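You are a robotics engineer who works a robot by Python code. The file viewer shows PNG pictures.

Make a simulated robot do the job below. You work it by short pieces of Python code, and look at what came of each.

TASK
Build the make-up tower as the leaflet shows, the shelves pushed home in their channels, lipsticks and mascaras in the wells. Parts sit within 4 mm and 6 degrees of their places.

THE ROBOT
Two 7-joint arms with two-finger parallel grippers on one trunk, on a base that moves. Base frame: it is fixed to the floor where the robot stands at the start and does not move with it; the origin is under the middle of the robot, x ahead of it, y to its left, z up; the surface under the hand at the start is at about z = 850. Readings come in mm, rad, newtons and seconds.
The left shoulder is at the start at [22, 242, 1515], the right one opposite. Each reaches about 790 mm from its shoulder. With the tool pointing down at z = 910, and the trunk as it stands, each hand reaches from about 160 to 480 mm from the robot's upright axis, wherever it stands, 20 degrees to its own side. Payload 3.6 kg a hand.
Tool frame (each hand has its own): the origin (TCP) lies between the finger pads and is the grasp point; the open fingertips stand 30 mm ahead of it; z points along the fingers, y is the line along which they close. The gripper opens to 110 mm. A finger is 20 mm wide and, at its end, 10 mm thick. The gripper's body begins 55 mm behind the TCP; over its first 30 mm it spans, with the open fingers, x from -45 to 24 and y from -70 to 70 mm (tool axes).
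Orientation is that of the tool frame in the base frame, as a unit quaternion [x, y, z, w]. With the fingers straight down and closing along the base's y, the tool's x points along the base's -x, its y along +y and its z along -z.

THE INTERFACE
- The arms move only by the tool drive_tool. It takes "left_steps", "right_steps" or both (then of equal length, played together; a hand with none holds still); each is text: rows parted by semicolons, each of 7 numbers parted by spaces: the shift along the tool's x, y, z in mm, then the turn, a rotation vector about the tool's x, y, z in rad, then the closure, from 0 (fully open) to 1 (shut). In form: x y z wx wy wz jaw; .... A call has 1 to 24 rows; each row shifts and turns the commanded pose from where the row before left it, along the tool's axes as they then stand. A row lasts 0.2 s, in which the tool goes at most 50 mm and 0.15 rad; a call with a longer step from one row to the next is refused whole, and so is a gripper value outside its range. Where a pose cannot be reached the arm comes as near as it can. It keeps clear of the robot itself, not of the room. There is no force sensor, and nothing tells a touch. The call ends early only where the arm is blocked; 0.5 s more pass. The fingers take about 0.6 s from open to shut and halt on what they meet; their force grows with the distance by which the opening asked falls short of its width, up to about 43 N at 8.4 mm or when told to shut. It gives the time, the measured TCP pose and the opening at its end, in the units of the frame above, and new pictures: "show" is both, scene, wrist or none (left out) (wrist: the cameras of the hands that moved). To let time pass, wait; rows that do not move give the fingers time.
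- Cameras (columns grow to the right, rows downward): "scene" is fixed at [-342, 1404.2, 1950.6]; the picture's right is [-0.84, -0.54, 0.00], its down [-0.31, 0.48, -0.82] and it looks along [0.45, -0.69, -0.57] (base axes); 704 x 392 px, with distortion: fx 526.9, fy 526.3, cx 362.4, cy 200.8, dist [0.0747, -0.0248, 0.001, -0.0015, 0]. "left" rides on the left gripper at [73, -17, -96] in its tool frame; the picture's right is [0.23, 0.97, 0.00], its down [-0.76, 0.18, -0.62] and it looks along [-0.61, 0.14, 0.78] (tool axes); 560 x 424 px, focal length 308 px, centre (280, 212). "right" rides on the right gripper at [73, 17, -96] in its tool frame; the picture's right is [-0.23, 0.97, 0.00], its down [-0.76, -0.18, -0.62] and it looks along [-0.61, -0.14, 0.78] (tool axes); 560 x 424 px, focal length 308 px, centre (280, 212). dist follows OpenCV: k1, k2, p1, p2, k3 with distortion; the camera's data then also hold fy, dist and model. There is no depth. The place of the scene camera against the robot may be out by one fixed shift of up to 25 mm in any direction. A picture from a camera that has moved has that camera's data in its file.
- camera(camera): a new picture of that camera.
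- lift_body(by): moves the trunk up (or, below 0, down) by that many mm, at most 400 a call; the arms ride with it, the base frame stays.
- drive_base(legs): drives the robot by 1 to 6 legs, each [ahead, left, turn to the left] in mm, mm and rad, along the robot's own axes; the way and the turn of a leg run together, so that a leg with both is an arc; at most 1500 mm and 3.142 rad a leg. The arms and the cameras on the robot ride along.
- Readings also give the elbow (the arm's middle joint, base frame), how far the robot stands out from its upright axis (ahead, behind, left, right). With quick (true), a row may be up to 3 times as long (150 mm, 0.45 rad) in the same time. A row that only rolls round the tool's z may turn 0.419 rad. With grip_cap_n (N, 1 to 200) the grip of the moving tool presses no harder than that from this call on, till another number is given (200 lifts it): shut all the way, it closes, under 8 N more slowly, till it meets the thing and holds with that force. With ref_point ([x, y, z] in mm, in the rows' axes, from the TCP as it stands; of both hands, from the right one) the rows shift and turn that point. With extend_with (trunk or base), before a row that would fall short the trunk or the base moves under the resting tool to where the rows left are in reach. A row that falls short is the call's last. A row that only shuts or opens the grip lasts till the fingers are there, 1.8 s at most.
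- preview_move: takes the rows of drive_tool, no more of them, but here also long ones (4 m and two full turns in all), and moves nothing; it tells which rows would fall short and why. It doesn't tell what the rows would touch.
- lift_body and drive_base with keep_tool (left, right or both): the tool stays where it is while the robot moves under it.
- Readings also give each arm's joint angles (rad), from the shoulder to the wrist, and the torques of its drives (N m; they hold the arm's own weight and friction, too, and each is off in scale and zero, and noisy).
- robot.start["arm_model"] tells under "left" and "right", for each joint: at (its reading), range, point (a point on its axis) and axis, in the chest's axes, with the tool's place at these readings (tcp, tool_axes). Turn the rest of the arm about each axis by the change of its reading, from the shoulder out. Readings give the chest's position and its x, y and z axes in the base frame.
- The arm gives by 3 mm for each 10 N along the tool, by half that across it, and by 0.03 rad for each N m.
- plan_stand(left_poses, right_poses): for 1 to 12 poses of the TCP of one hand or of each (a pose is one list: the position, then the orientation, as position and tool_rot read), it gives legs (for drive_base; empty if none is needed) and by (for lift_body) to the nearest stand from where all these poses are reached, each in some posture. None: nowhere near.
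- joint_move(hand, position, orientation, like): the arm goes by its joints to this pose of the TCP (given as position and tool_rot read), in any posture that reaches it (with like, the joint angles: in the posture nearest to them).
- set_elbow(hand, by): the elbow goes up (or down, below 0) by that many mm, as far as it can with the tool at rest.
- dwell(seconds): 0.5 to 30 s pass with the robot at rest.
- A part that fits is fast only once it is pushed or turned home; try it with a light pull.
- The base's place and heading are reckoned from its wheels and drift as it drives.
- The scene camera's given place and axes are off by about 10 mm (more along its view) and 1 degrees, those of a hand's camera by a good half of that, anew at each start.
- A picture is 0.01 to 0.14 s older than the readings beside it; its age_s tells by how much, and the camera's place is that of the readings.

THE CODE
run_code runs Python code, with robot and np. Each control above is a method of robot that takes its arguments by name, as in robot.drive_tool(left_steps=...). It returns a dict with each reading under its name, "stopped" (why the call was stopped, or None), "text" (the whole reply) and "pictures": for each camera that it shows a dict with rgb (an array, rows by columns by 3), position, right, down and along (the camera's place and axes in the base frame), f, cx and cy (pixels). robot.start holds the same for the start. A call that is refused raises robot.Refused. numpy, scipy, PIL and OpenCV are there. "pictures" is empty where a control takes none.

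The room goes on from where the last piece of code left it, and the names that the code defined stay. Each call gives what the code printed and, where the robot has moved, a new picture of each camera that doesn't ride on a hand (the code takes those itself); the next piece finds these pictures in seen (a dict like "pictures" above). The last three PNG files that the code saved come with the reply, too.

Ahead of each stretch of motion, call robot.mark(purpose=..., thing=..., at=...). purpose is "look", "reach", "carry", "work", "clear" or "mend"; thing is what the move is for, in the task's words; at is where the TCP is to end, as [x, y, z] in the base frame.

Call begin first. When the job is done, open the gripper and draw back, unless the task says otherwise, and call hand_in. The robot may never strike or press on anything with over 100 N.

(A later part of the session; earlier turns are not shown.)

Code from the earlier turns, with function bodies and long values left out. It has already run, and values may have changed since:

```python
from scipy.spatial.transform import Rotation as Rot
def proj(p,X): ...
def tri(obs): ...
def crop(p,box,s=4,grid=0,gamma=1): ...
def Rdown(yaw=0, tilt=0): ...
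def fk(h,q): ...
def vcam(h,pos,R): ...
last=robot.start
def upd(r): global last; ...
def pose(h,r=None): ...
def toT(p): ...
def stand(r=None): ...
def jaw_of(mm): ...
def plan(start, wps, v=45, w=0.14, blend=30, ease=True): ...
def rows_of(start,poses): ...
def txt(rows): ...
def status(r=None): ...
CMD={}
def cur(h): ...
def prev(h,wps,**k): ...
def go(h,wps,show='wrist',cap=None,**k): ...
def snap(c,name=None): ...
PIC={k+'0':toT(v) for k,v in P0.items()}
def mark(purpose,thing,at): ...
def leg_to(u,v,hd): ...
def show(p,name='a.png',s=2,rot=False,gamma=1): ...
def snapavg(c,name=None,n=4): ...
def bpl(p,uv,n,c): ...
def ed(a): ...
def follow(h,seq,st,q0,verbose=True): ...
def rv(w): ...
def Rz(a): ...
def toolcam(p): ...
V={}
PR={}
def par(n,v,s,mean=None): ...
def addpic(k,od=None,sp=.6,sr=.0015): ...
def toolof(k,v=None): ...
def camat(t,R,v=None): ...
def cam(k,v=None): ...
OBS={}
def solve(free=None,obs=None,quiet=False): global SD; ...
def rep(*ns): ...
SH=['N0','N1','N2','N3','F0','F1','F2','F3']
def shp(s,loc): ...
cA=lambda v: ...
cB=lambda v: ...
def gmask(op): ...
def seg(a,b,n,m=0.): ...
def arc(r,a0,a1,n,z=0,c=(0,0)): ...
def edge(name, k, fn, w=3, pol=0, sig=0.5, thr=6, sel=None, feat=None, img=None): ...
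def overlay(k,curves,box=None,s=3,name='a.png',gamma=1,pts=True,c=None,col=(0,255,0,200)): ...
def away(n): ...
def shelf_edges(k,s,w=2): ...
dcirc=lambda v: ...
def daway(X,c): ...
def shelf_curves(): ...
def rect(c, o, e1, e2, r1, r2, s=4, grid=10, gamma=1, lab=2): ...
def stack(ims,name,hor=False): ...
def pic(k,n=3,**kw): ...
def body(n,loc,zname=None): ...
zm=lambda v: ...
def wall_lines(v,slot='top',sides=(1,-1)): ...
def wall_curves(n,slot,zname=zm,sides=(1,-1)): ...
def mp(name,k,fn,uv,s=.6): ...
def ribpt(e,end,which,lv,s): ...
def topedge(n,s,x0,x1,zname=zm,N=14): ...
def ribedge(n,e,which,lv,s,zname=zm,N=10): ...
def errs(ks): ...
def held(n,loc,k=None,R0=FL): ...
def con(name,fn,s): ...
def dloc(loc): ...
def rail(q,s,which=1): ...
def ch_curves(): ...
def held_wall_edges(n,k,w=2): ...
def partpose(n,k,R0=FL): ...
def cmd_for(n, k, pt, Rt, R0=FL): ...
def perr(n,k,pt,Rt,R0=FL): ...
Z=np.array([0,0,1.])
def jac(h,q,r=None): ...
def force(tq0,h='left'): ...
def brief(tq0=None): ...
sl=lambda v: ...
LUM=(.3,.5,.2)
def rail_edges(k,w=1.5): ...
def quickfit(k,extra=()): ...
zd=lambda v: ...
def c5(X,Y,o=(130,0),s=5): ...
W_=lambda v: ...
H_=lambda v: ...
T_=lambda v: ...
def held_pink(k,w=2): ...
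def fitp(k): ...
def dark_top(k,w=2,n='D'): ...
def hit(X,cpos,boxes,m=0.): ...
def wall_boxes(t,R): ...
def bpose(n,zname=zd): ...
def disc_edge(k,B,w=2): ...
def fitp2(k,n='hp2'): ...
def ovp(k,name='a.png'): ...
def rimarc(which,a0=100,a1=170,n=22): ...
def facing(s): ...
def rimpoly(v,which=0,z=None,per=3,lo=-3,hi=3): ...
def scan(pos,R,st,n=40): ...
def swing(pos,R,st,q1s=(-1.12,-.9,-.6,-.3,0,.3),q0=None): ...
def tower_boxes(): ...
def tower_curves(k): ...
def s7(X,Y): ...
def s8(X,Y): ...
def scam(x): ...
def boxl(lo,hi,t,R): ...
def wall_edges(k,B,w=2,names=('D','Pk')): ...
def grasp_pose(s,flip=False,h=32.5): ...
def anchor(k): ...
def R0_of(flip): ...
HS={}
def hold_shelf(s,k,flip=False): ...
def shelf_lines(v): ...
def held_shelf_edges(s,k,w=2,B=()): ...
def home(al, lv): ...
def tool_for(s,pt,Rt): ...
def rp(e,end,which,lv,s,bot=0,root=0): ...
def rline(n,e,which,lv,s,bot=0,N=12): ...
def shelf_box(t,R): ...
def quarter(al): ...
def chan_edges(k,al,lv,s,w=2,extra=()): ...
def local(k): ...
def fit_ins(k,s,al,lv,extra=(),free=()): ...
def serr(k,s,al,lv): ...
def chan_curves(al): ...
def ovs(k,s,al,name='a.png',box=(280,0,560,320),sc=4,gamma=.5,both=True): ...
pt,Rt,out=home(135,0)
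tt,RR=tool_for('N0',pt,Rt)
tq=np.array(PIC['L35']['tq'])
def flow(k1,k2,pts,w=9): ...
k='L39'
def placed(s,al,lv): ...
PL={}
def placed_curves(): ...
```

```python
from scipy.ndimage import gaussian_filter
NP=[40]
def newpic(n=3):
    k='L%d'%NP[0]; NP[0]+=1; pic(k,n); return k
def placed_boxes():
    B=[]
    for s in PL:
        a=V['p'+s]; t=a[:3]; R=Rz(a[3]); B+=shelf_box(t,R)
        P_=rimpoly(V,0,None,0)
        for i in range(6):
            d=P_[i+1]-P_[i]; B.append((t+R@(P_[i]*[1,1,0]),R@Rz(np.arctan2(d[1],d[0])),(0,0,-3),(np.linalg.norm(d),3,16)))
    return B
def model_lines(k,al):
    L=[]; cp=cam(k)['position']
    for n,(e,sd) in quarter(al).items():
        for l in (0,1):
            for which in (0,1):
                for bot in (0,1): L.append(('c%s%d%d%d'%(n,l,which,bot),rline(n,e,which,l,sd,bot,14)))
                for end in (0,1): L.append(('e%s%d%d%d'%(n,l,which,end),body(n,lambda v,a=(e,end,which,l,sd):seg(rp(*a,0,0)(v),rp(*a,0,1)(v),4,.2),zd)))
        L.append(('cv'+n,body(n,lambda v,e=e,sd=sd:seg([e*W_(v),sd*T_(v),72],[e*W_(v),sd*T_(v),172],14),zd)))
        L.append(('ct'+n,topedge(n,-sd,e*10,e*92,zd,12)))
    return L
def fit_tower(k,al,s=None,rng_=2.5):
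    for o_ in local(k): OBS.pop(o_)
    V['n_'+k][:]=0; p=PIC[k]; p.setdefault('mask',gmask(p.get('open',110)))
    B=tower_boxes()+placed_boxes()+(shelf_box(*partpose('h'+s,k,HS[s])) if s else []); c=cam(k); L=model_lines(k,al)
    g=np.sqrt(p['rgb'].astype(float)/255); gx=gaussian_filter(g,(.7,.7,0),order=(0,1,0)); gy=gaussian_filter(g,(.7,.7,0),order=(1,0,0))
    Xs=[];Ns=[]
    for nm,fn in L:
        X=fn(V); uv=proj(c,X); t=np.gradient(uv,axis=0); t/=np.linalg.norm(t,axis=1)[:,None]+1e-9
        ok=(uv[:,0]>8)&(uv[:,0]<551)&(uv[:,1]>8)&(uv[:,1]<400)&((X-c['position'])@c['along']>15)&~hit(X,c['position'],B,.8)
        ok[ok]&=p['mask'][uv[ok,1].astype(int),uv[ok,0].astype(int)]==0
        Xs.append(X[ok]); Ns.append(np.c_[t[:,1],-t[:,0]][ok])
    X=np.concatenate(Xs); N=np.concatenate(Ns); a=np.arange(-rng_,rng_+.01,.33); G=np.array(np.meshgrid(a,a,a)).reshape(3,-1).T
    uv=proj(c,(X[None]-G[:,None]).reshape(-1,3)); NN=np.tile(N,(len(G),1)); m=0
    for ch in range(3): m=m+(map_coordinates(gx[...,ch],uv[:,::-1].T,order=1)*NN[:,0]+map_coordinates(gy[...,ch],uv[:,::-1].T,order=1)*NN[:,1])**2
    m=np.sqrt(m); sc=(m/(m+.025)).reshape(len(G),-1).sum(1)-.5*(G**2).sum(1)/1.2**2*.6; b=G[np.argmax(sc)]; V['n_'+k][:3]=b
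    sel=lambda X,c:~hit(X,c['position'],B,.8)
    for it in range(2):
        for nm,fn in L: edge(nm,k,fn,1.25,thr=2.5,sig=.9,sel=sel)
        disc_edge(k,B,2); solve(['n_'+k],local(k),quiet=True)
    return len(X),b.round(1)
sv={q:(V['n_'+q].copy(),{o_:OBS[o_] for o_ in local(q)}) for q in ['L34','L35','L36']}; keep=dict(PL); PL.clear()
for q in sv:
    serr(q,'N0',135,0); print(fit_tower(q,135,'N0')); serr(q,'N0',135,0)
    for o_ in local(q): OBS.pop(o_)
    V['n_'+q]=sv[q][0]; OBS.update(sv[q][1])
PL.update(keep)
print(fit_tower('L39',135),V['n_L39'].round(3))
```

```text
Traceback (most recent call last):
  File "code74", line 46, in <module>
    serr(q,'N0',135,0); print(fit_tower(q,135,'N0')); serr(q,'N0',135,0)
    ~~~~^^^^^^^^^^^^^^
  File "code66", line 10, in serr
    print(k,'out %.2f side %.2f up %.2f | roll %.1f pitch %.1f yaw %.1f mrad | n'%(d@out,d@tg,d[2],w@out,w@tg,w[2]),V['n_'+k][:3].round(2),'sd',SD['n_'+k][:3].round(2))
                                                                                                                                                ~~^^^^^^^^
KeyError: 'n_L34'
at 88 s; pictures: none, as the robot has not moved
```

```python
def serr(k,s,al,lv):
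    pt,Rt,out=home(al,lv); pn,Rn=partpose('h'+s,k,HS[s]); tg=np.cross([0,0,1],out); mid=np.array([-35,35,0.]); d=pn+Rn@mid-pt-Rt@mid; w=Rot.from_matrix(Rn@Rt.T).as_rotvec()*1e3
    print(k,'out %.2f side %.2f up %.2f | roll %.1f pitch %.1f yaw %.1f mrad | n'%(d@out,d@tg,d[2],w@out,w@tg,w[2]),V['n_'+k][:3].round(2))
    return d@out,d@tg,d[2]
for q in sv:
    serr(q,'N0',135,0); print(fit_tower(q,135,'N0')); serr(q,'N0',135,0)
    for o_ in local(q): OBS.pop(o_)
    V['n_'+q]=sv[q][0]; OBS.update(sv[q][1])
PL.update(keep)
print(fit_tower('L39',135),V['n_L39'].round(3))
overlay('L39',chan_curves(135)+placed_curves()+[dcirc(V)],(200,0,560,320),4,'a.png',gamma=.6,col=(0,255,0,150))
```

```text
L34 out 25.78 side 1.05 up 5.14 | roll -1.5 pitch -1.4 yaw 0.9 mrad | n [ 0.56 -0.14  0.31]
(106, array([0.5, 0.1, 0.5]))
L34 out 25.86 side 1.03 up 5.19 | roll -1.9 pitch -1.0 yaw 0.7 mrad | n [ 0.5  -0.06  0.35]
L35 out 9.08 side -1.07 up 1.30 | roll 3.7 pitch 7.3 yaw 2.6 mrad | n [-0.27  0.24 -0.17]
(96, array([-0.2,  0.5,  0.1]))
L35 out 9.05 side -1.08 up 1.28 | roll 4.6 pitch 7.3 yaw 1.7 mrad | n [-0.19  0.28 -0.19]
L36 out 0.30 side -0.05 up 1.45 | roll -0.9 pitch -3.3 yaw 1.7 mrad | n [ 0.18  0.68 -0.05]
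(124, array([ 0.8, -1.2, -1.2]))
L36 out -0.75 side 0.60 up 0.88 | roll -1.9 pitch -6.6 yaw 1.9 mrad | n [ 0.5  -0.63 -0.48]
(169, array([ 0.1,  0.8, -0.5])) [ 0.332  0.552 -0.815 -0.001  0.002 -0.001]
at 88 s; pictures: a.png
```

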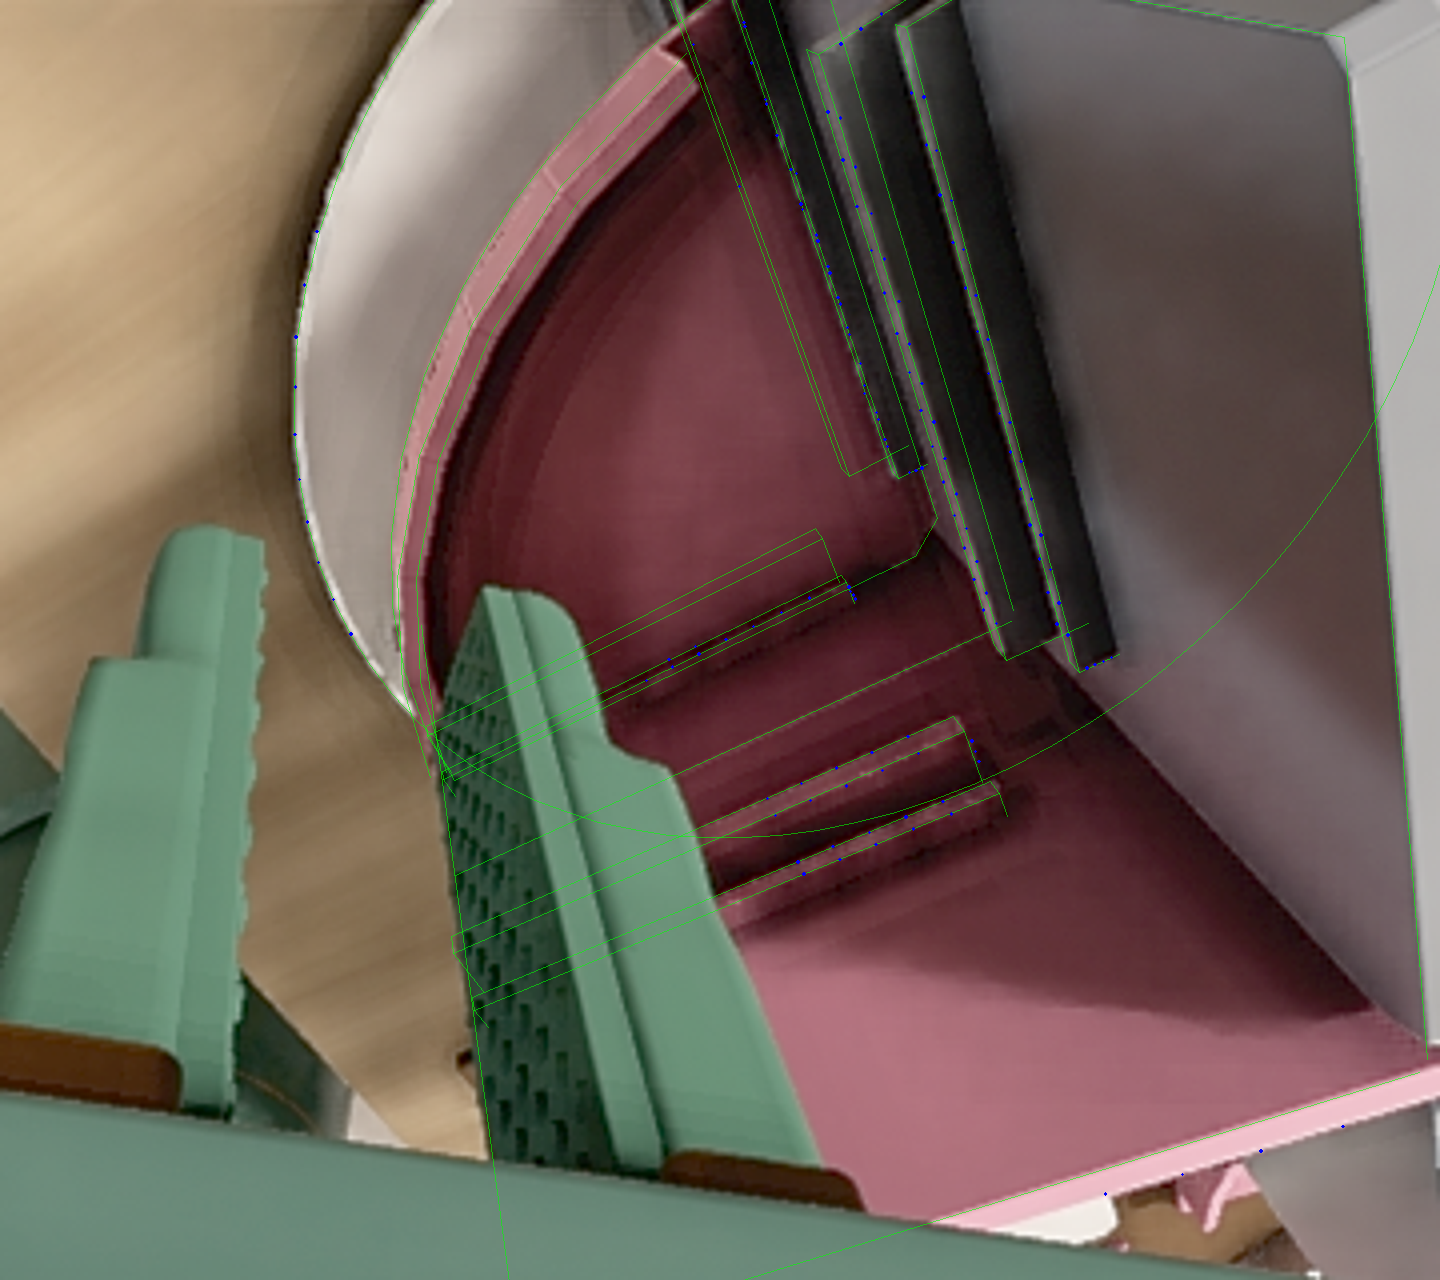

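```python
print('board corner',tri([(cam('LF1'),(546,229.8)),(cam('L2'),(397.8,223.3))]))
def yaw_now(): 
    R=CMD['left'][1]; return np.degrees(np.arctan2(-R[1,0],-R[0,0]))
YW=[-135.]
def ywp(pts,y0,y1,fr,jaw=None):
    return [(p,Rdown(y0+(y1-y0)*f),jaw) for p,f in zip(pts,fr)]
def reach_shelf(s,flip=False,name='pink shelf',via=None):
    g,yw=grasp_pose(s,flip); p0=CMD['left'][0]; y0=YW[0]; j=jaw_of(22)
    a=np.r_[p0[:2],1108]; b=np.r_[g[:2],1108]; L=np.linalg.norm(b-a); d=(b-a)/L
    far=np.linalg.norm(b[:2]-V['disc'][:2])
    m=a+d*max(L-(far-215),.5*L) if far>215 else b      # stay high until clear of the tower
    e=g+[0,0,75]
    pts=[a,(a+m)/2,m,e]; ln=np.cumsum([0]+[np.linalg.norm(pts[i+1]-pts[i]) for i in range(3)]); fr=ln/ln[-1]
    wp=ywp(pts,y0,yw,fr,j)+[(g+[0,0,38],None,None,25)]
    if p0[2]>1100: wp=wp[1:]
    rr_=prev('left',wp+[(g,None,None)],blend=35)
    if 'every row' not in rr_['text']: return None
    mark('reach',name,g); go('left',wp,show=None,blend=35); YW[0]=yw; status()
    k=newpic(); rest=[q for q in SH if q not in HS]
    for w in (5,2):
        for q in rest: shelf_edges(k,q,w)
        edge(s+'R',k,shp(s,rimpoly),w,pol=1,feat=LUM,sel=facing(s),thr=8)
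        solve(['n_'+k],local(k),quiet=True)
    errs([k]); rep('n_'+k)
    overlay(k,[shp(q,lambda v,l=l:l)(V) for q in rest for l in shelf_lines(V)],(100,0,560,320),2,'a.png')
    return k
def take_shelf(s,k,flip=False):
    anchor(k); g,yw=grasp_pose(s,flip)
    go('left',[(g,Rdown(yw),None,18)],show=None); go('left',[(None,None,1.)],show=None); brief()
    k=newpic(4); n=hold_shelf(s,k,flip); rest=[q for q in SH if q not in HS]
    PR[n][1][:]=[2,1.5,.8,.006,.006,.03]
    for w in (4,2):
        held_shelf_edges(s,k,w)
        for q in rest: shelf_edges(k,q,w)
        solve(['n_'+k,n],local(k),quiet=True)
    rep(n,'n_'+k); errs([k])
    overlay(k,[held(n,lambda v,l=l:l,k,HS[s])(V) for l in shelf_lines(V)],(0,0,560,320),2,'b.png'); return k
anchor('L39')
k=reach_shelf('F1')
if k and np.abs(V['n_'+k][:3]).max()<2: k=take_shelf('F1',k)
```

```text
board corner (array([ 617.39915774,  252.6786302 , 1114.45226082]), [array([ 0. , -0.1]), array([-0. ,  0.1])])
15 rows: every row is in reach
left [476.   41.  929.1] z [-0.003  0.003 -1.   ] y [ 0.703 -0.712 -0.004] open 21.9 q [ 0.08  0.27  0.01  1.23  0.74 -1.58 -1.18] elbow [ 265.  212. 1219.]
right [  24.3 -234.2 1179.5] z [ 0.  0. -1.] y [0.732 0.682 0.   ] open 110.0 q [ 0.71  0.77 -1.3   2.41  1.66 -2.18  2.25] elbow [-214. -391. 1333.]
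stand [ -23.2   43.7  -46.9 1515.7] stopped None t 91.4
L40 [476.  41. 930.] [-0.71 -0.46 -0.78] [ 3.7  2.9 -0.4]
n_L40 [0.0513, -0.2584, 0.1075, -0.0001, -0.0002, -0.0014] +- [0.126, 0.084, 0.248, 0.001, 0.001, 0.001]
at [477.   41.3 894. ] lag [0.7 0.7 2.1] open 3.2 F None None
hF1 [-0.035, 92.001, 33.932, 0.002, 0.005, -0.009] +- [0.188, 0.281, 0.299, 0.005, 0.005, 0.002]
n_L41 [0.1368, 0.0397, 0.0297, -0.0001, -0.0001, -0.0002] +- [0.221, 0.114, 0.574, 0.001, 0.001, 0.001]
L41 [476.  41. 892.] [0.76 0.21 0.88] [-2.9 -0.8  1.3]
at 93 s; pictures: scene, a.png, b.png
```

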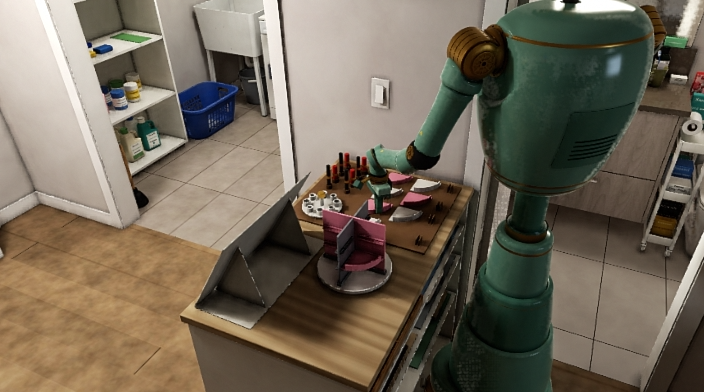

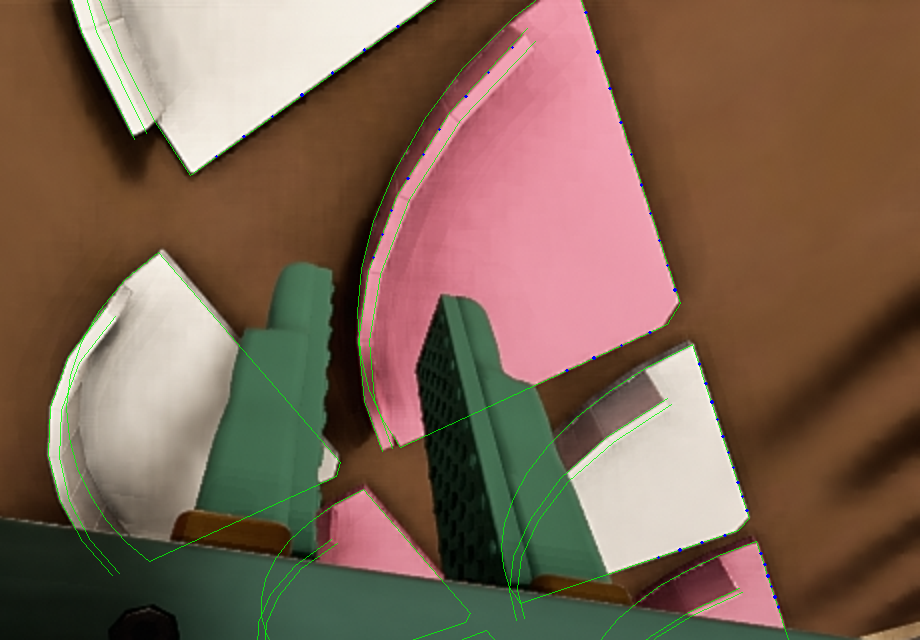

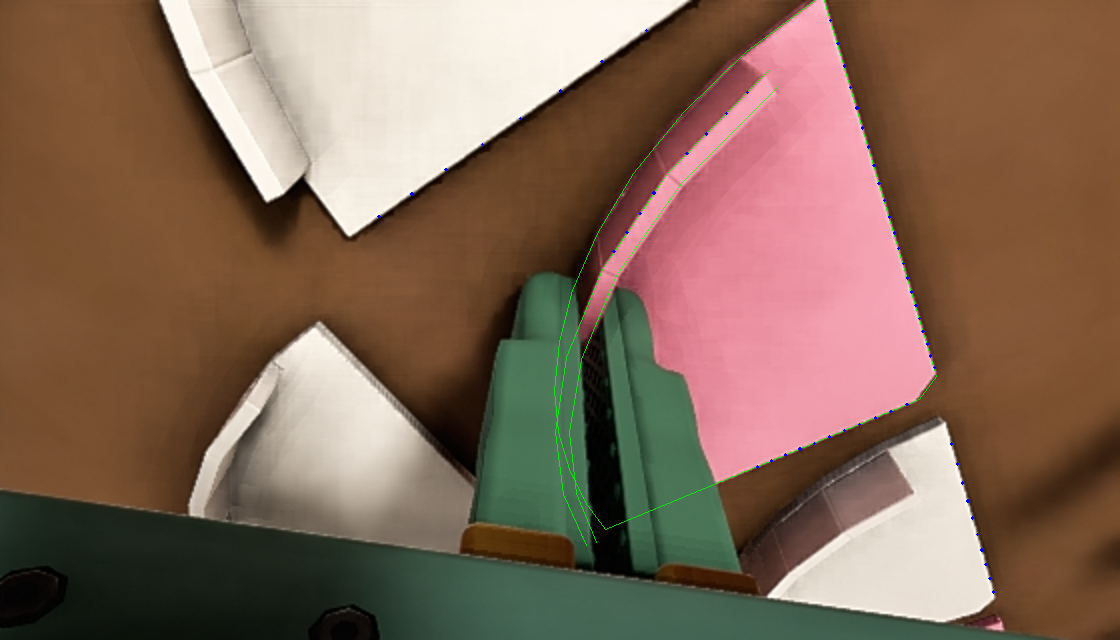

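```python
def carry_shelf(s,al,lv,k,vias,yend,name='pink shelf',top=False,dtop=24):
    anchor(k); g=CMD['left'][0]; pt,Rt,out=home(al,lv); tt,RR=tool_for(s,pt,Rt)
    wp=[(g+[0,0,30],None,1,25)]+[(np.array(p_,float),Rdown(y),1) for p_,y in vias]
    if top: wp+=[(np.r_[(tt+dtop*out)[:2],1112],RR,1),(tt+dtop*out+22*Z,RR,1,35),(tt+(dtop-3)*out+3.2*Z,RR,1,14)]
    else: wp+=[(tt+50*out+5*Z,RR,1),(tt+24*out+3.2*Z,RR,1,22)]
    wp+=[(tt+11*out+2.8*Z,RR,1,8)]
    rr_=prev('left',wp+[(tt-2*out,RR,1)],blend=25)
    if 'every row' not in rr_['text']: return None
    mark('carry',name,tt); go('left',wp,show=None,blend=25); YW[0]=yend; status()
    k=newpic(4); print(fit_tower(k,al,s)); serr(k,s,al,lv); errs([k]); ovq(k,s,al); return k
def ovq(k,s,al,name='a.png',sc=4):
    cs=chan_curves(al)+[dcirc(V)]+([held('h'+s,lambda v,l=l:l,k,HS[s])(V) for l in shelf_lines(V)] if s else placed_curves())
    uv=proj(cam(k),V['disc'][:3]+[0,0,90])[0]; box=(240,0,560,320) if uv[0]>290 else (20,0,340,300)
    overlay(k,cs,box,sc,name,gamma=.55,col=(0,255,0,130))
k=carry_shelf('F1',225,0,k,[((410,80,975),-95),((340,160,974),-48)],-45)
```

```text
18 rows: every row is in reach
left [355.1 268.4 968.7] z [ 0.006 -0.005 -1.   ] y [0.72  0.694 0.001] open 3.1 q [-0.61  0.06  0.58  1.85  0.86 -1.6  -0.06] elbow [  84.  333. 1247.]
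right [  24.1 -233.8 1179.6] z [ 0.  0. -1.] y [0.732 0.682 0.   ] open 110.0 q [ 0.71  0.77 -1.3   2.41  1.66 -2.18  2.25] elbow [-214. -393. 1334.]
stand [ -23.2   43.7  -46.9 1516.2] stopped None t 97.1
(102, array([-0.8,  0.1, -0.2]))
L42 out 9.32 side -0.41 up 1.64 | roll 3.4 pitch -1.2 yaw -5.0 mrad | n [-0.77  0.2  -0.23]
L42 [354. 267. 970.] [ 0.71  1.73 -1.11] [-3.3 -1.6 -5. ]
at 97 s; pictures: scene, a.png
```

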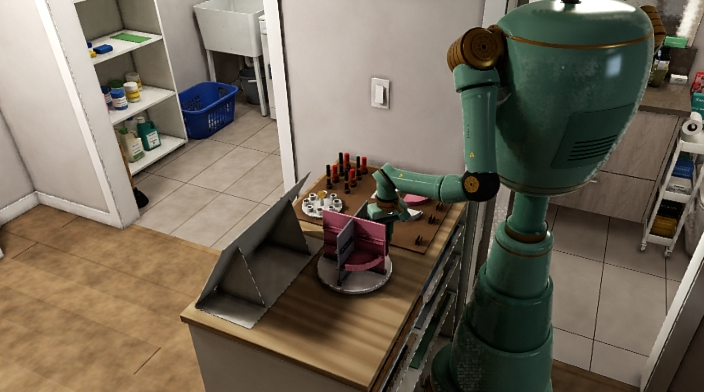

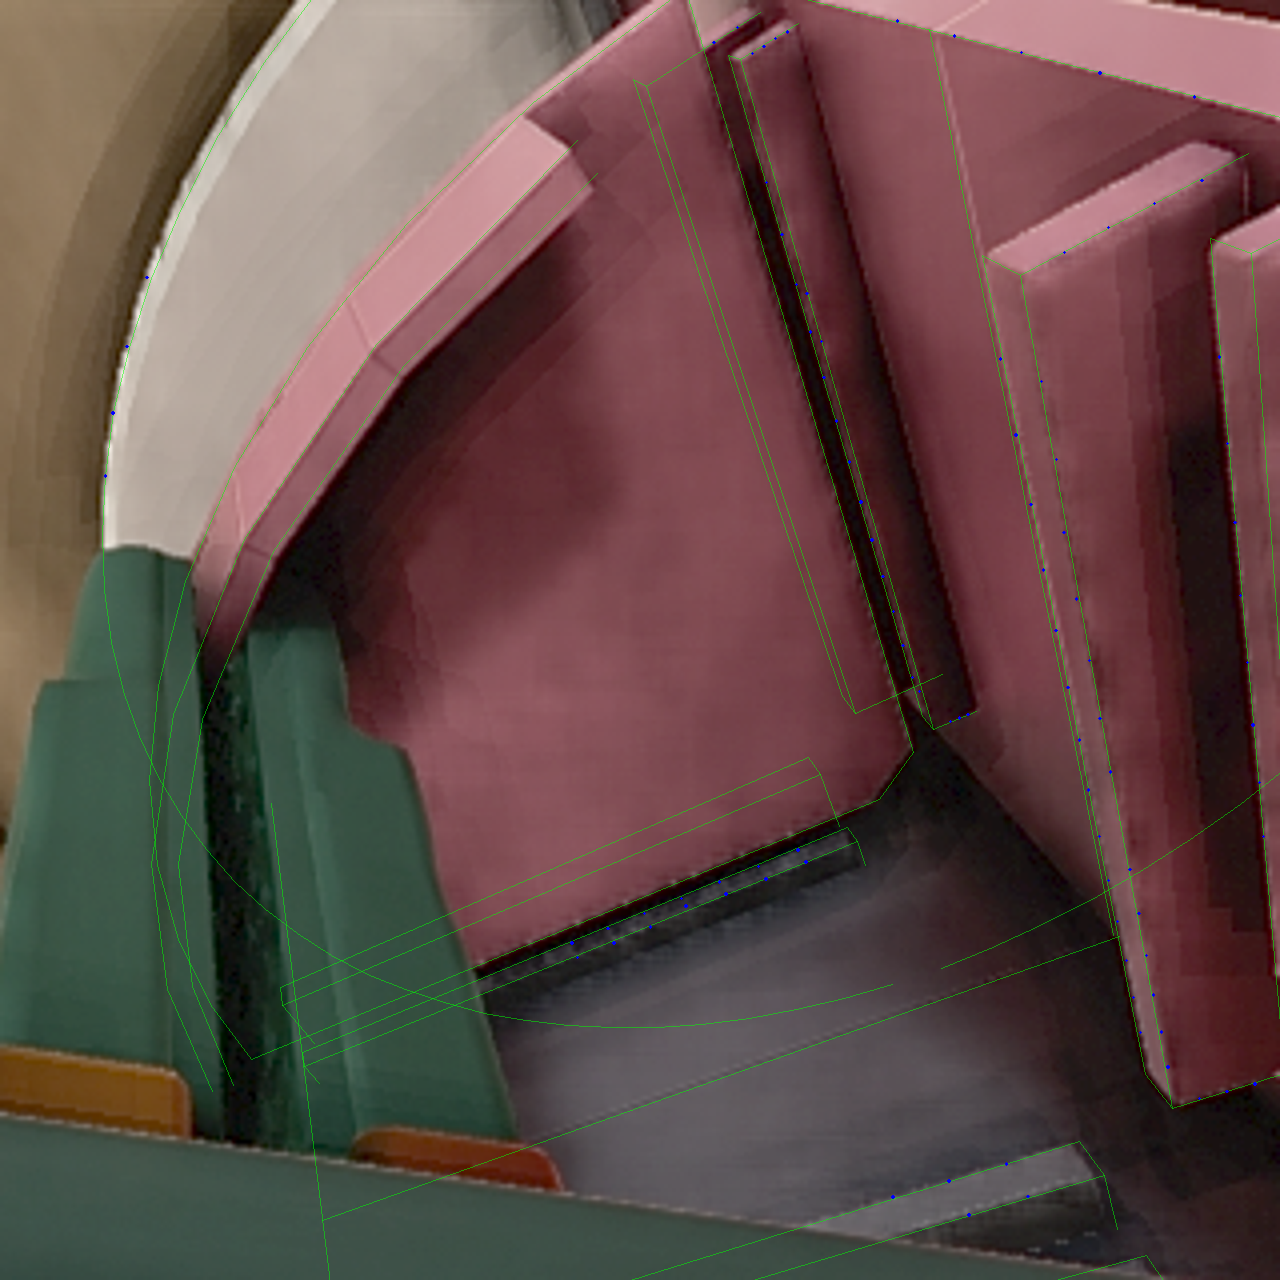

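```python
import inspect
print(k, PL, YW)
status()
```

```text
L42 {'N0': (135, 0)} [-45]
left [355.1 268.4 968.7] z [ 0.006 -0.005 -1.   ] y [0.72  0.694 0.001] open 3.1 q [-0.61  0.06  0.58  1.85  0.86 -1.6  -0.06] elbow [  84.  333. 1247.]
right [  24.1 -233.8 1179.6] z [ 0.  0. -1.] y [0.732 0.682 0.   ] open 110.0 q [ 0.71  0.77 -1.3   2.41  1.66 -2.18  2.25] elbow [-214. -393. 1334.]
stand [ -23.2   43.7  -46.9 1516.2] stopped None t 97.1
at 97 s; pictures: none, as the robot has not moved
```

```python
def push_shelf(s,al,lv,k,name='pink shelf'):
    anchor(k); pt,Rt,out=home(al,lv); tt,RR=tool_for(s,pt,Rt); o0=(CMD['left'][0]-tt)@out
    tq=np.array(last['left_joint torques']) if 'left_joint torques' in last else None
    mark('work',name,tt)
    go('left',[(tt+min(7.5,o0-1.2)*out+.7*Z,RR,1,2.5),(tt-1.6*out+.5*Z,RR,1,3),(tt-.9*out-.5*Z,RR,1,3)],show=None,blend=0)
    brief(tq); k=newpic(4); print(fit_tower(k,al,s)); serr(k,s,al,lv); ovq(k,s,al); return k
print([q for q in last.keys()])
```

```text
['stopped', 'text', 'time_s', 'left_position', 'left_tool_rot', 'left_opening', 'left_joint angles', 'left_joint torques', 'left_elbow', 'right_position', 'right_tool_rot', 'right_opening', 'right_joint angles', 'right_joint torques', 'right_elbow', "left joints allow a turn about the tool's z of", 'trunk travel left (down, up)', 'robot x, y, heading', 'stands out', 'chest position', 'chest axes', 'pictures']
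at 97 s; pictures: none, as the robot has not moved
```

```python
k=push_shelf('F1',225,0,'L42')
```

```text
at [362.9 275.3 967.3] lag [ 0.6 -0.1  1.1] open 3.1 F [ 0.6  2.1 -2.1] None
(126, array([-0.5, -0.2,  0.1]))
L43 out -0.64 side 0.28 up 0.36 | roll -2.5 pitch 3.5 yaw 1.8 mrad | n [-0.34 -0.07 -0.41]
at 98 s; pictures: scene, a.png
```

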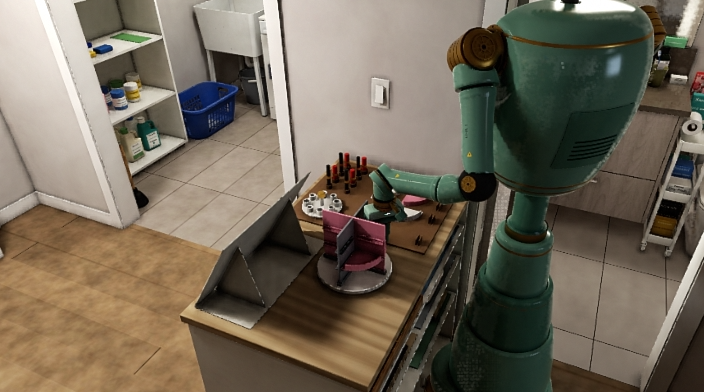

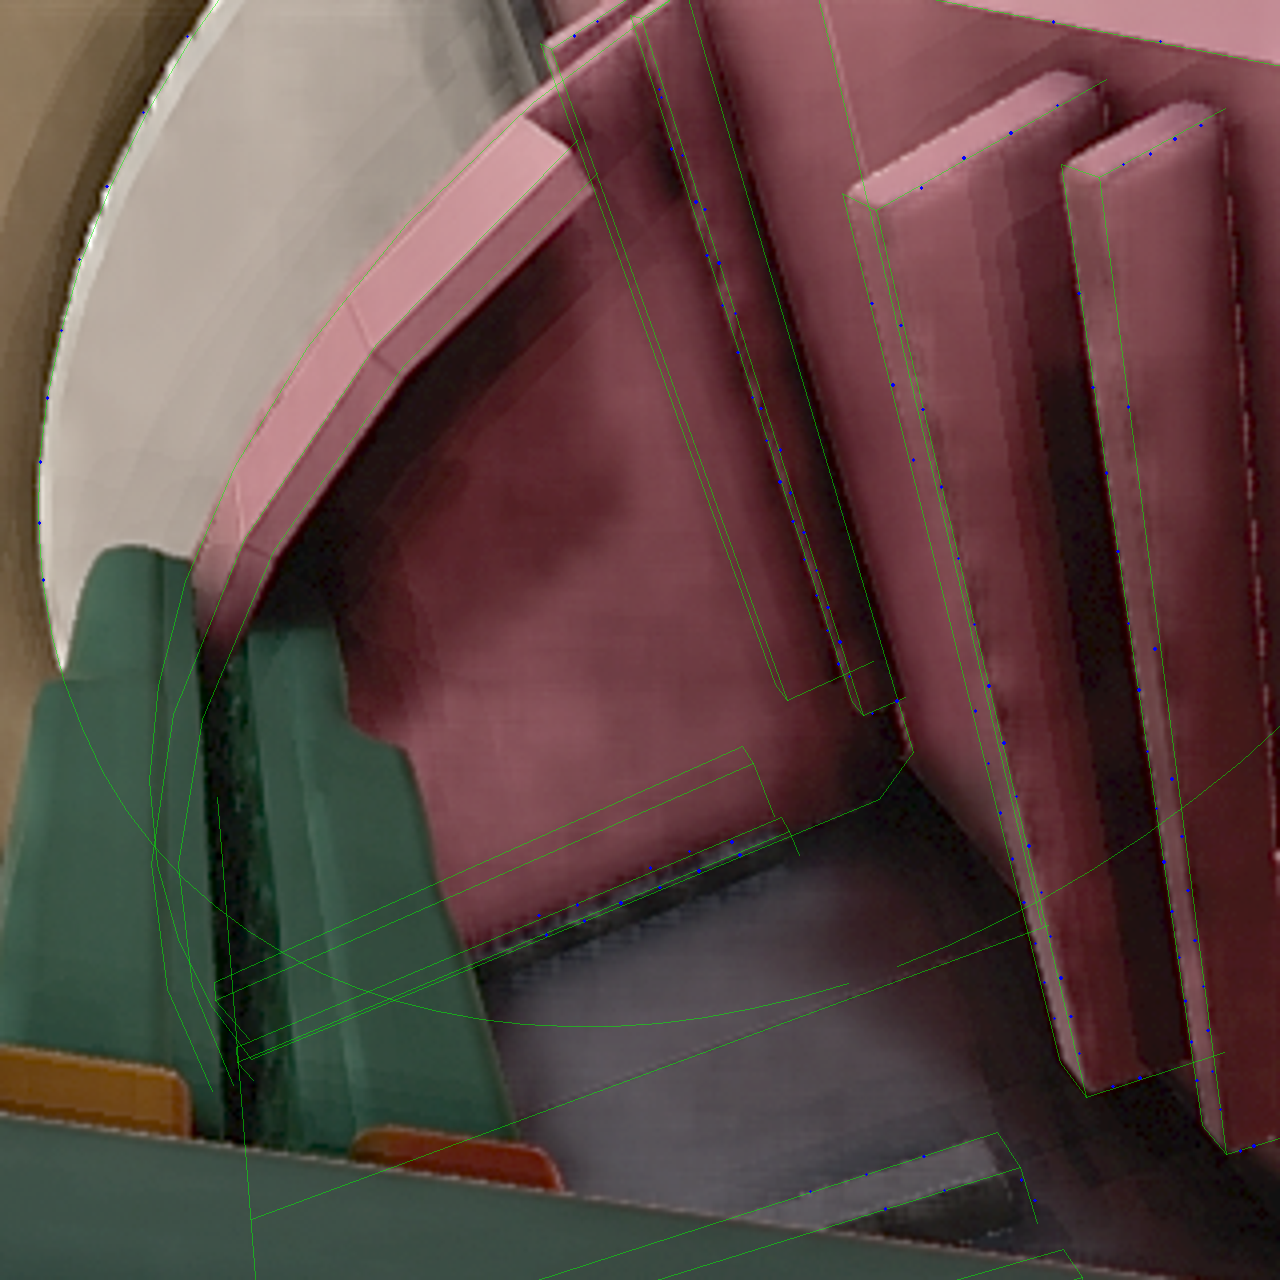

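```python
def leave_shelf(s,al,lv,k,name='pink shelf',up=75,o_=14):
    pt,Rt,out=home(al,lv); tt,RR=tool_for(s,pt,Rt); tt=CMD['left'][0]+.9*out+.5*Z
    mark('clear',name,tt+o_*out+up*Z)
    go('left',[(None,None,jaw_of(20))],show=None)
    go('left',[(tt+1*out+25*Z,None,None,20),(tt+o_*out+up*Z,None,None)],show=None,blend=10)
    k=newpic(); placed(s,al,lv); print(fit_tower(k,al)); rep('n_'+k); ovq(k,None,al); anchor(k); status(); return k
k=leave_shelf('F1',225,0,k)
```

```text
(179, array([-0.5,  1.1, -0.2]))
n_L44 [-0.5149, 1.1986, -0.047, -0.0022, -0.0001, -0.0] +- [0.163, 0.107, 0.155, 0.001, 0.001, 0.001]
left [ 351.9  264.6 1042.5] z [ 0.004 -0.    -1.   ] y [0.717 0.697 0.003] open 20.2 q [-0.67  0.04  0.65  2.12  1.02 -1.91  0.12] elbow [  75.  341. 1262.]
right [  24.3 -233.9 1179.5] z [ 0.001 -0.003 -1.   ] y [ 0.732  0.682 -0.001] open 110.0 q [ 0.71  0.77 -1.3   2.41  1.66 -2.18  2.25] elbow [-215. -391. 1334.]
stand [ -23.2   43.7  -46.9 1516.6] stopped None t 100.3
at 100 s; pictures: scene, a.png
```

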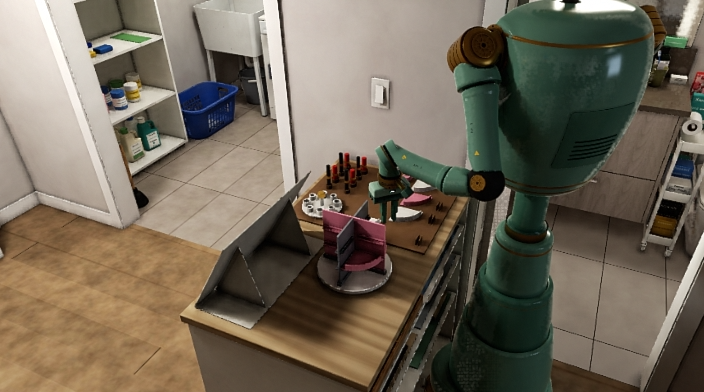

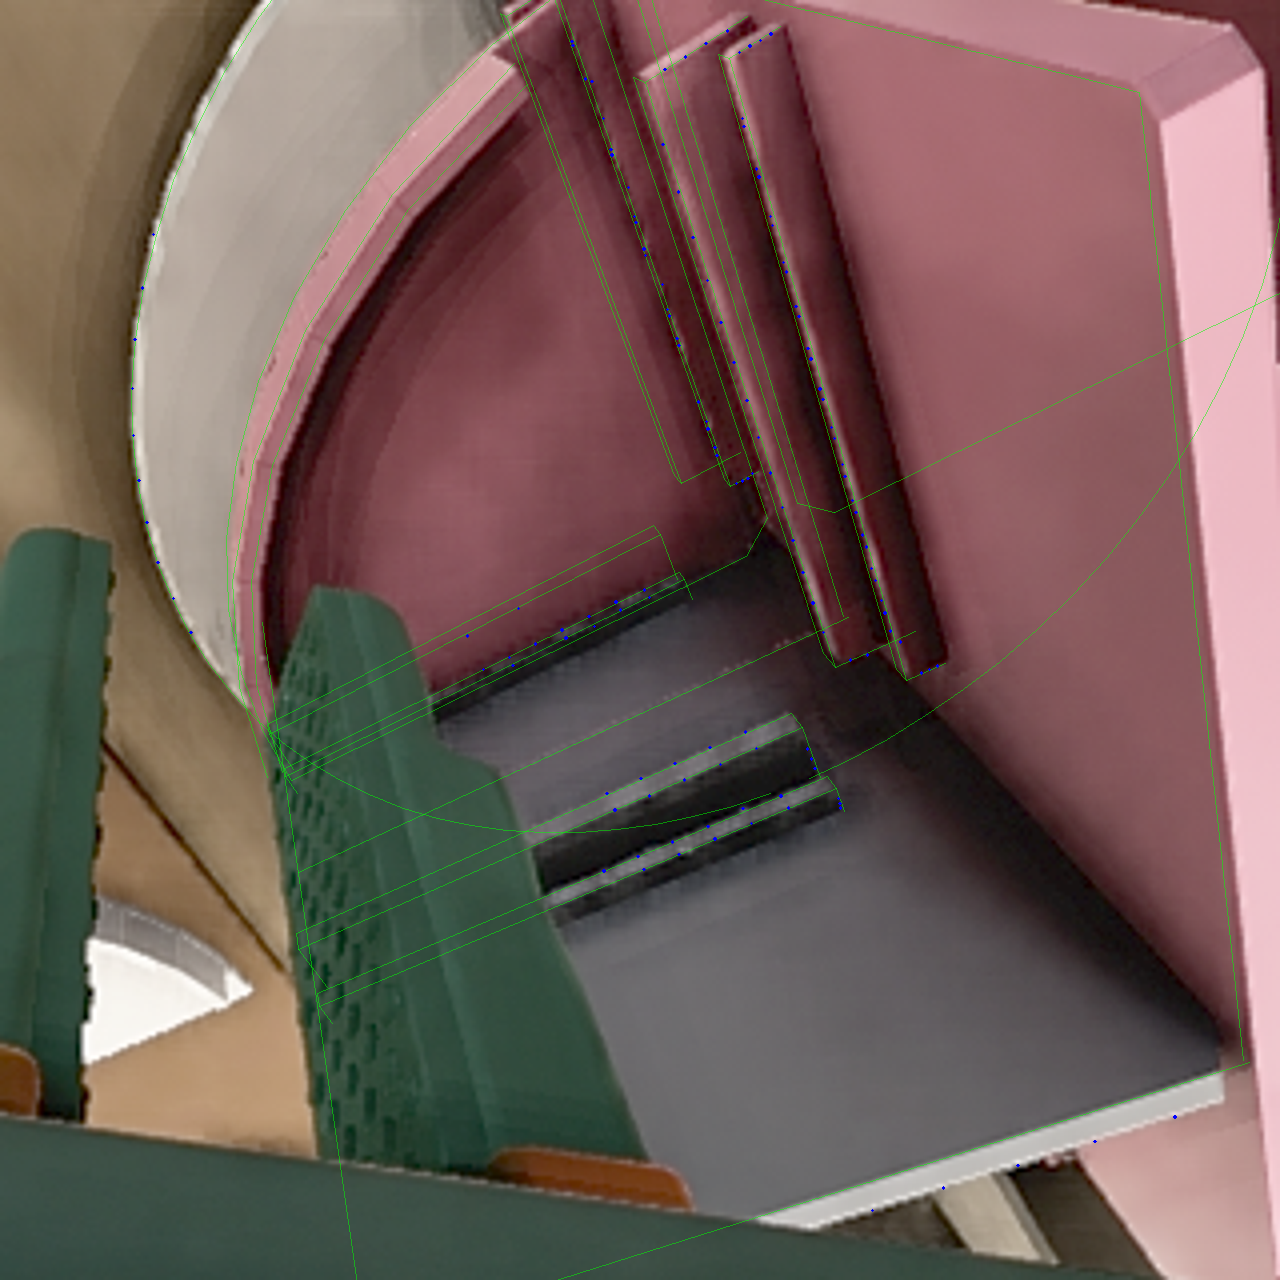

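```python
def reach_shelf2(s,flip,name,pts,yw_add=0):
    g,yw=grasp_pose(s,flip); yw+=yw_add; p0=CMD['left'][0]; y0=YW[0]; j=jaw_of(22)
    pts=[np.array(q,float) for q in pts]+[g+[0,0,75]]; P_=[p0]+pts
    ln=np.cumsum([np.linalg.norm(P_[i+1]-P_[i]) for i in range(len(pts))]); fr=ln/ln[-1]
    wp=[(q,Rdown(y0+(yw-y0)*f),j) for q,f in zip(pts,fr)]+[(g+[0,0,38],None,None,25)]
    rr_=prev('left',wp+[(g,None,None)],blend=35)
    if 'every row' not in rr_['text']: return None
    mark('reach',name,g); go('left',wp,show=None,blend=35); YW[0]=yw; status()
    k=newpic(); rest=[q for q in SH if q not in HS]
    for w in (5,2):
        for q in rest: shelf_edges(k,q,w)
        edge(s+'R',k,shp(s,rimpoly),w,pol=1,feat=LUM,sel=facing(s),thr=8)
        solve(['n_'+k],local(k),quiet=True)
    errs([k]); rep('n_'+k)
    overlay(k,[shp(q,lambda v,l=l:l)(V) for q in rest for l in shelf_lines(V)],(100,0,560,320),2,'a.png')
    return k
for s in SH: print(s,V[s].round(2),grasp_pose(s))
k=reach_shelf2('N2',False,'pink shelf',[(350,150,1035)])
```

```text
N0 [ 4.2678e+02  8.1130e+01 -1.0000e-02] (array([362.42650258, 146.97373086, 891.90715024]), np.float64(-135.65809098531128))
N1 [ 4.2571e+02 -2.3920e+01 -1.0000e-02] (array([361.31500206,  41.88828175, 891.90715024]), np.float64(-135.61983709951565))
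N2 [ 4.2453e+02 -1.2893e+02 -1.0000e-02] (array([360.11293896, -63.15158704, 891.90715024]), np.float64(-135.600216772834))
N3 [ 4.2332e+02 -2.3413e+02 -1.0000e-02] (array([ 358.99617627, -168.25483639,  891.90715024]), np.float64(-135.6819363530986))
F0 [ 5.4196e+02  7.9910e+01 -1.0000e-02] (array([477.537977  , 145.68850086, 891.90715024]), np.float64(-135.59750627829627))
F1 [ 5.4091e+02 -2.5030e+01 -1.0000e-02] (array([476.36440483,  40.634011  , 891.90715024]), np.float64(-135.49078386014756))
F2 [ 5.3968e+02 -1.3010e+02 -1.0000e-02] (array([475.16705422, -64.41068832, 891.90715024]), np.float64(-135.51543448267307))
F3 [ 5.3832e+02 -2.3511e+02 -1.0000e-02] (array([ 473.93715755, -169.29602523,  891.90715024]), np.float64(-135.63037229642947))
15 rows: every row is in reach
left [360.3 -64.6 930.9] z [-0.003  0.001 -1.   ] y [ 0.698 -0.716 -0.003] open 21.4 q [ 0.09  0.19 -0.39  1.33  0.69 -1.61 -0.74] elbow [ 240.  185. 1212.]
right [  24.2 -234.1 1179.5] z [ 0.001  0.002 -1.   ] y [0.73  0.683 0.002] open 110.0 q [ 0.71  0.77 -1.3   2.41  1.66 -2.18  2.25] elbow [-216. -392. 1337.]
stand [ -23.2   43.7  -46.9 1516.7] stopped None t 103.6
L45 [360. -63. 930.] [-0.56 -1.04 -0.44] [ 2.   1.4 -4.2]
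n_L45 [-0.5371, 0.6747, -0.7357, 0.0006, -0.0, -0.0015] +- [0.113, 0.08, 0.238, 0.001, 0.001, 0.001]
at 104 s; pictures: scene, a.png
```

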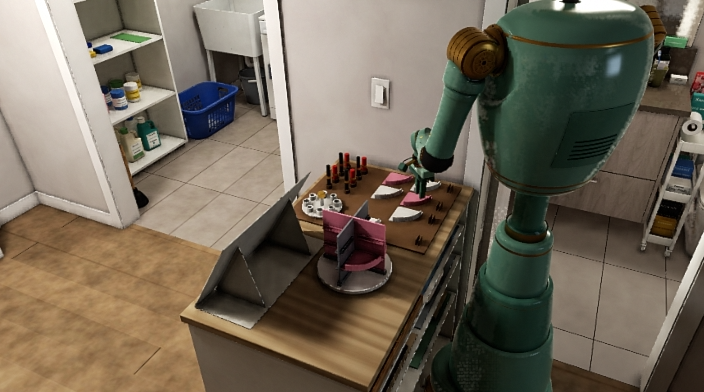

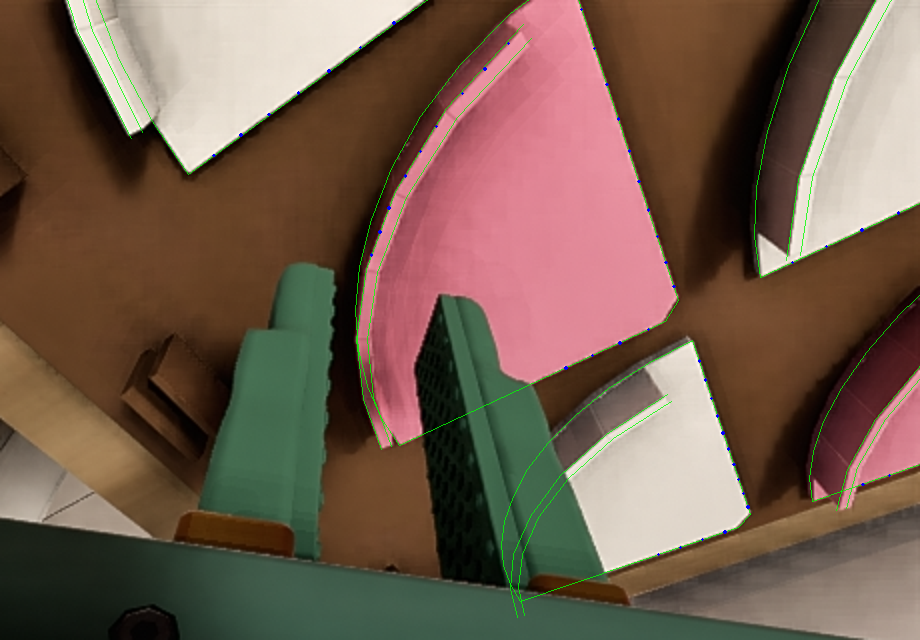

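```python
k=take_shelf('N2',k)
pt,Rt,out=home(315,0); tt,RR=tool_for('N2',pt,Rt); print(tt,out,RR[:,0])
```

```text
at [359.7 -63.1 891.8] lag [-0.4  0.1 -0.1] open 3.2 F None None
hN2 [-0.004, 91.952, 32.846, 0.001, 0.005, 0.005] +- [0.189, 0.281, 0.296, 0.005, 0.005, 0.002]
n_L46 [-0.2371, -0.3405, -0.0132, 0.0001, -0.0, -0.0012] +- [0.226, 0.109, 0.572, 0.001, 0.001, 0.001]
L46 [360. -63. 892.] [-0.6  -0.77 -0.74] [-1.2 -1.6  2.3]
[497.61275218 273.44168905 965.7072443 ] [ 0.70227166 -0.71190906  0.        ] [-0.70825231 -0.70594078 -0.00512717]
at 105 s; pictures: scene, b.png
```

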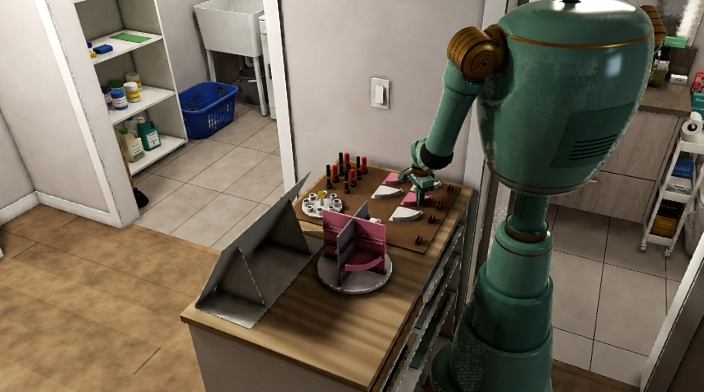

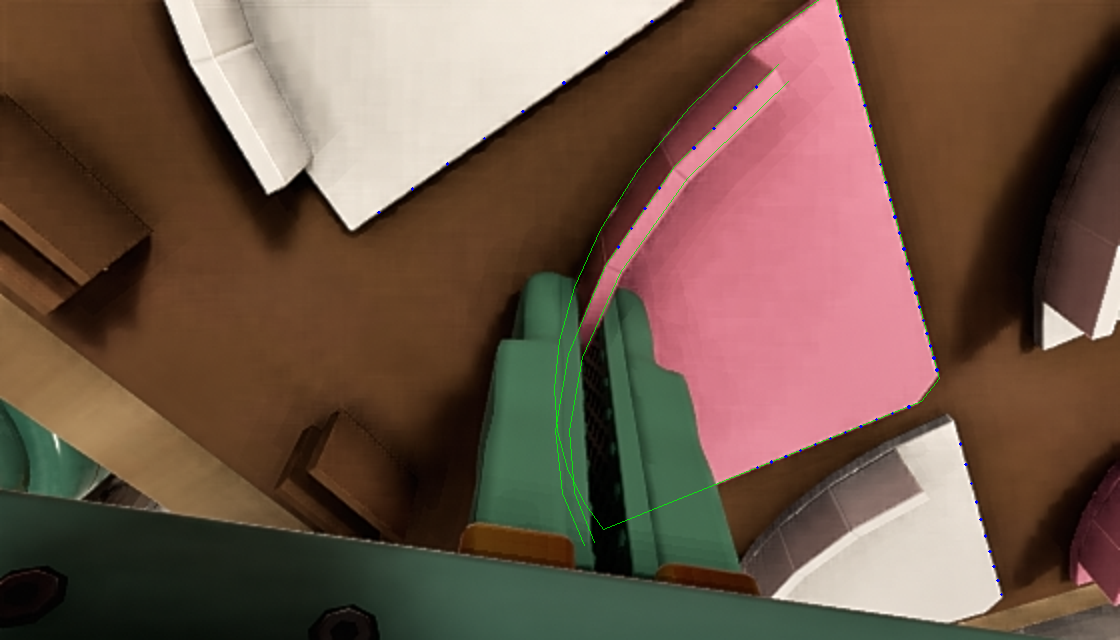

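```python
k=carry_shelf('N2',315,0,k,[((395,-15,968),-95),((490,95,972),-15),((538,185,972),35)],45)
```

```text
24 rows: every row is in reach
left [505.7 267.7 970.1] z [ 0.004  0.006 -1.   ] y [-0.704  0.71   0.001] open 3.1 q [ 0.05  0.08  1.03  1.42  0.56 -1.81  1.14] elbow [ 226.  207. 1207.]
right [  24.4 -233.9 1179.6] z [ 0.  0. -1.] y [0.732 0.682 0.   ] open 110.0 q [ 0.71  0.77 -1.3   2.41  1.66 -2.18  2.25] elbow [-217. -392. 1337.]
stand [ -23.2   43.7  -46.9 1516.5] stopped None t 111.7
(97, array([-0.2,  0.5, -0.8]))
L47 out 9.61 side 1.76 up 3.42 | roll -0.4 pitch -0.6 yaw -2.3 mrad | n [-0.27  0.72 -0.91]
L47 [505. 266. 969.] [0.2  2.18 0.65] [-0.7 -0.2 -2.3]
at 112 s; pictures: scene, a.png
```

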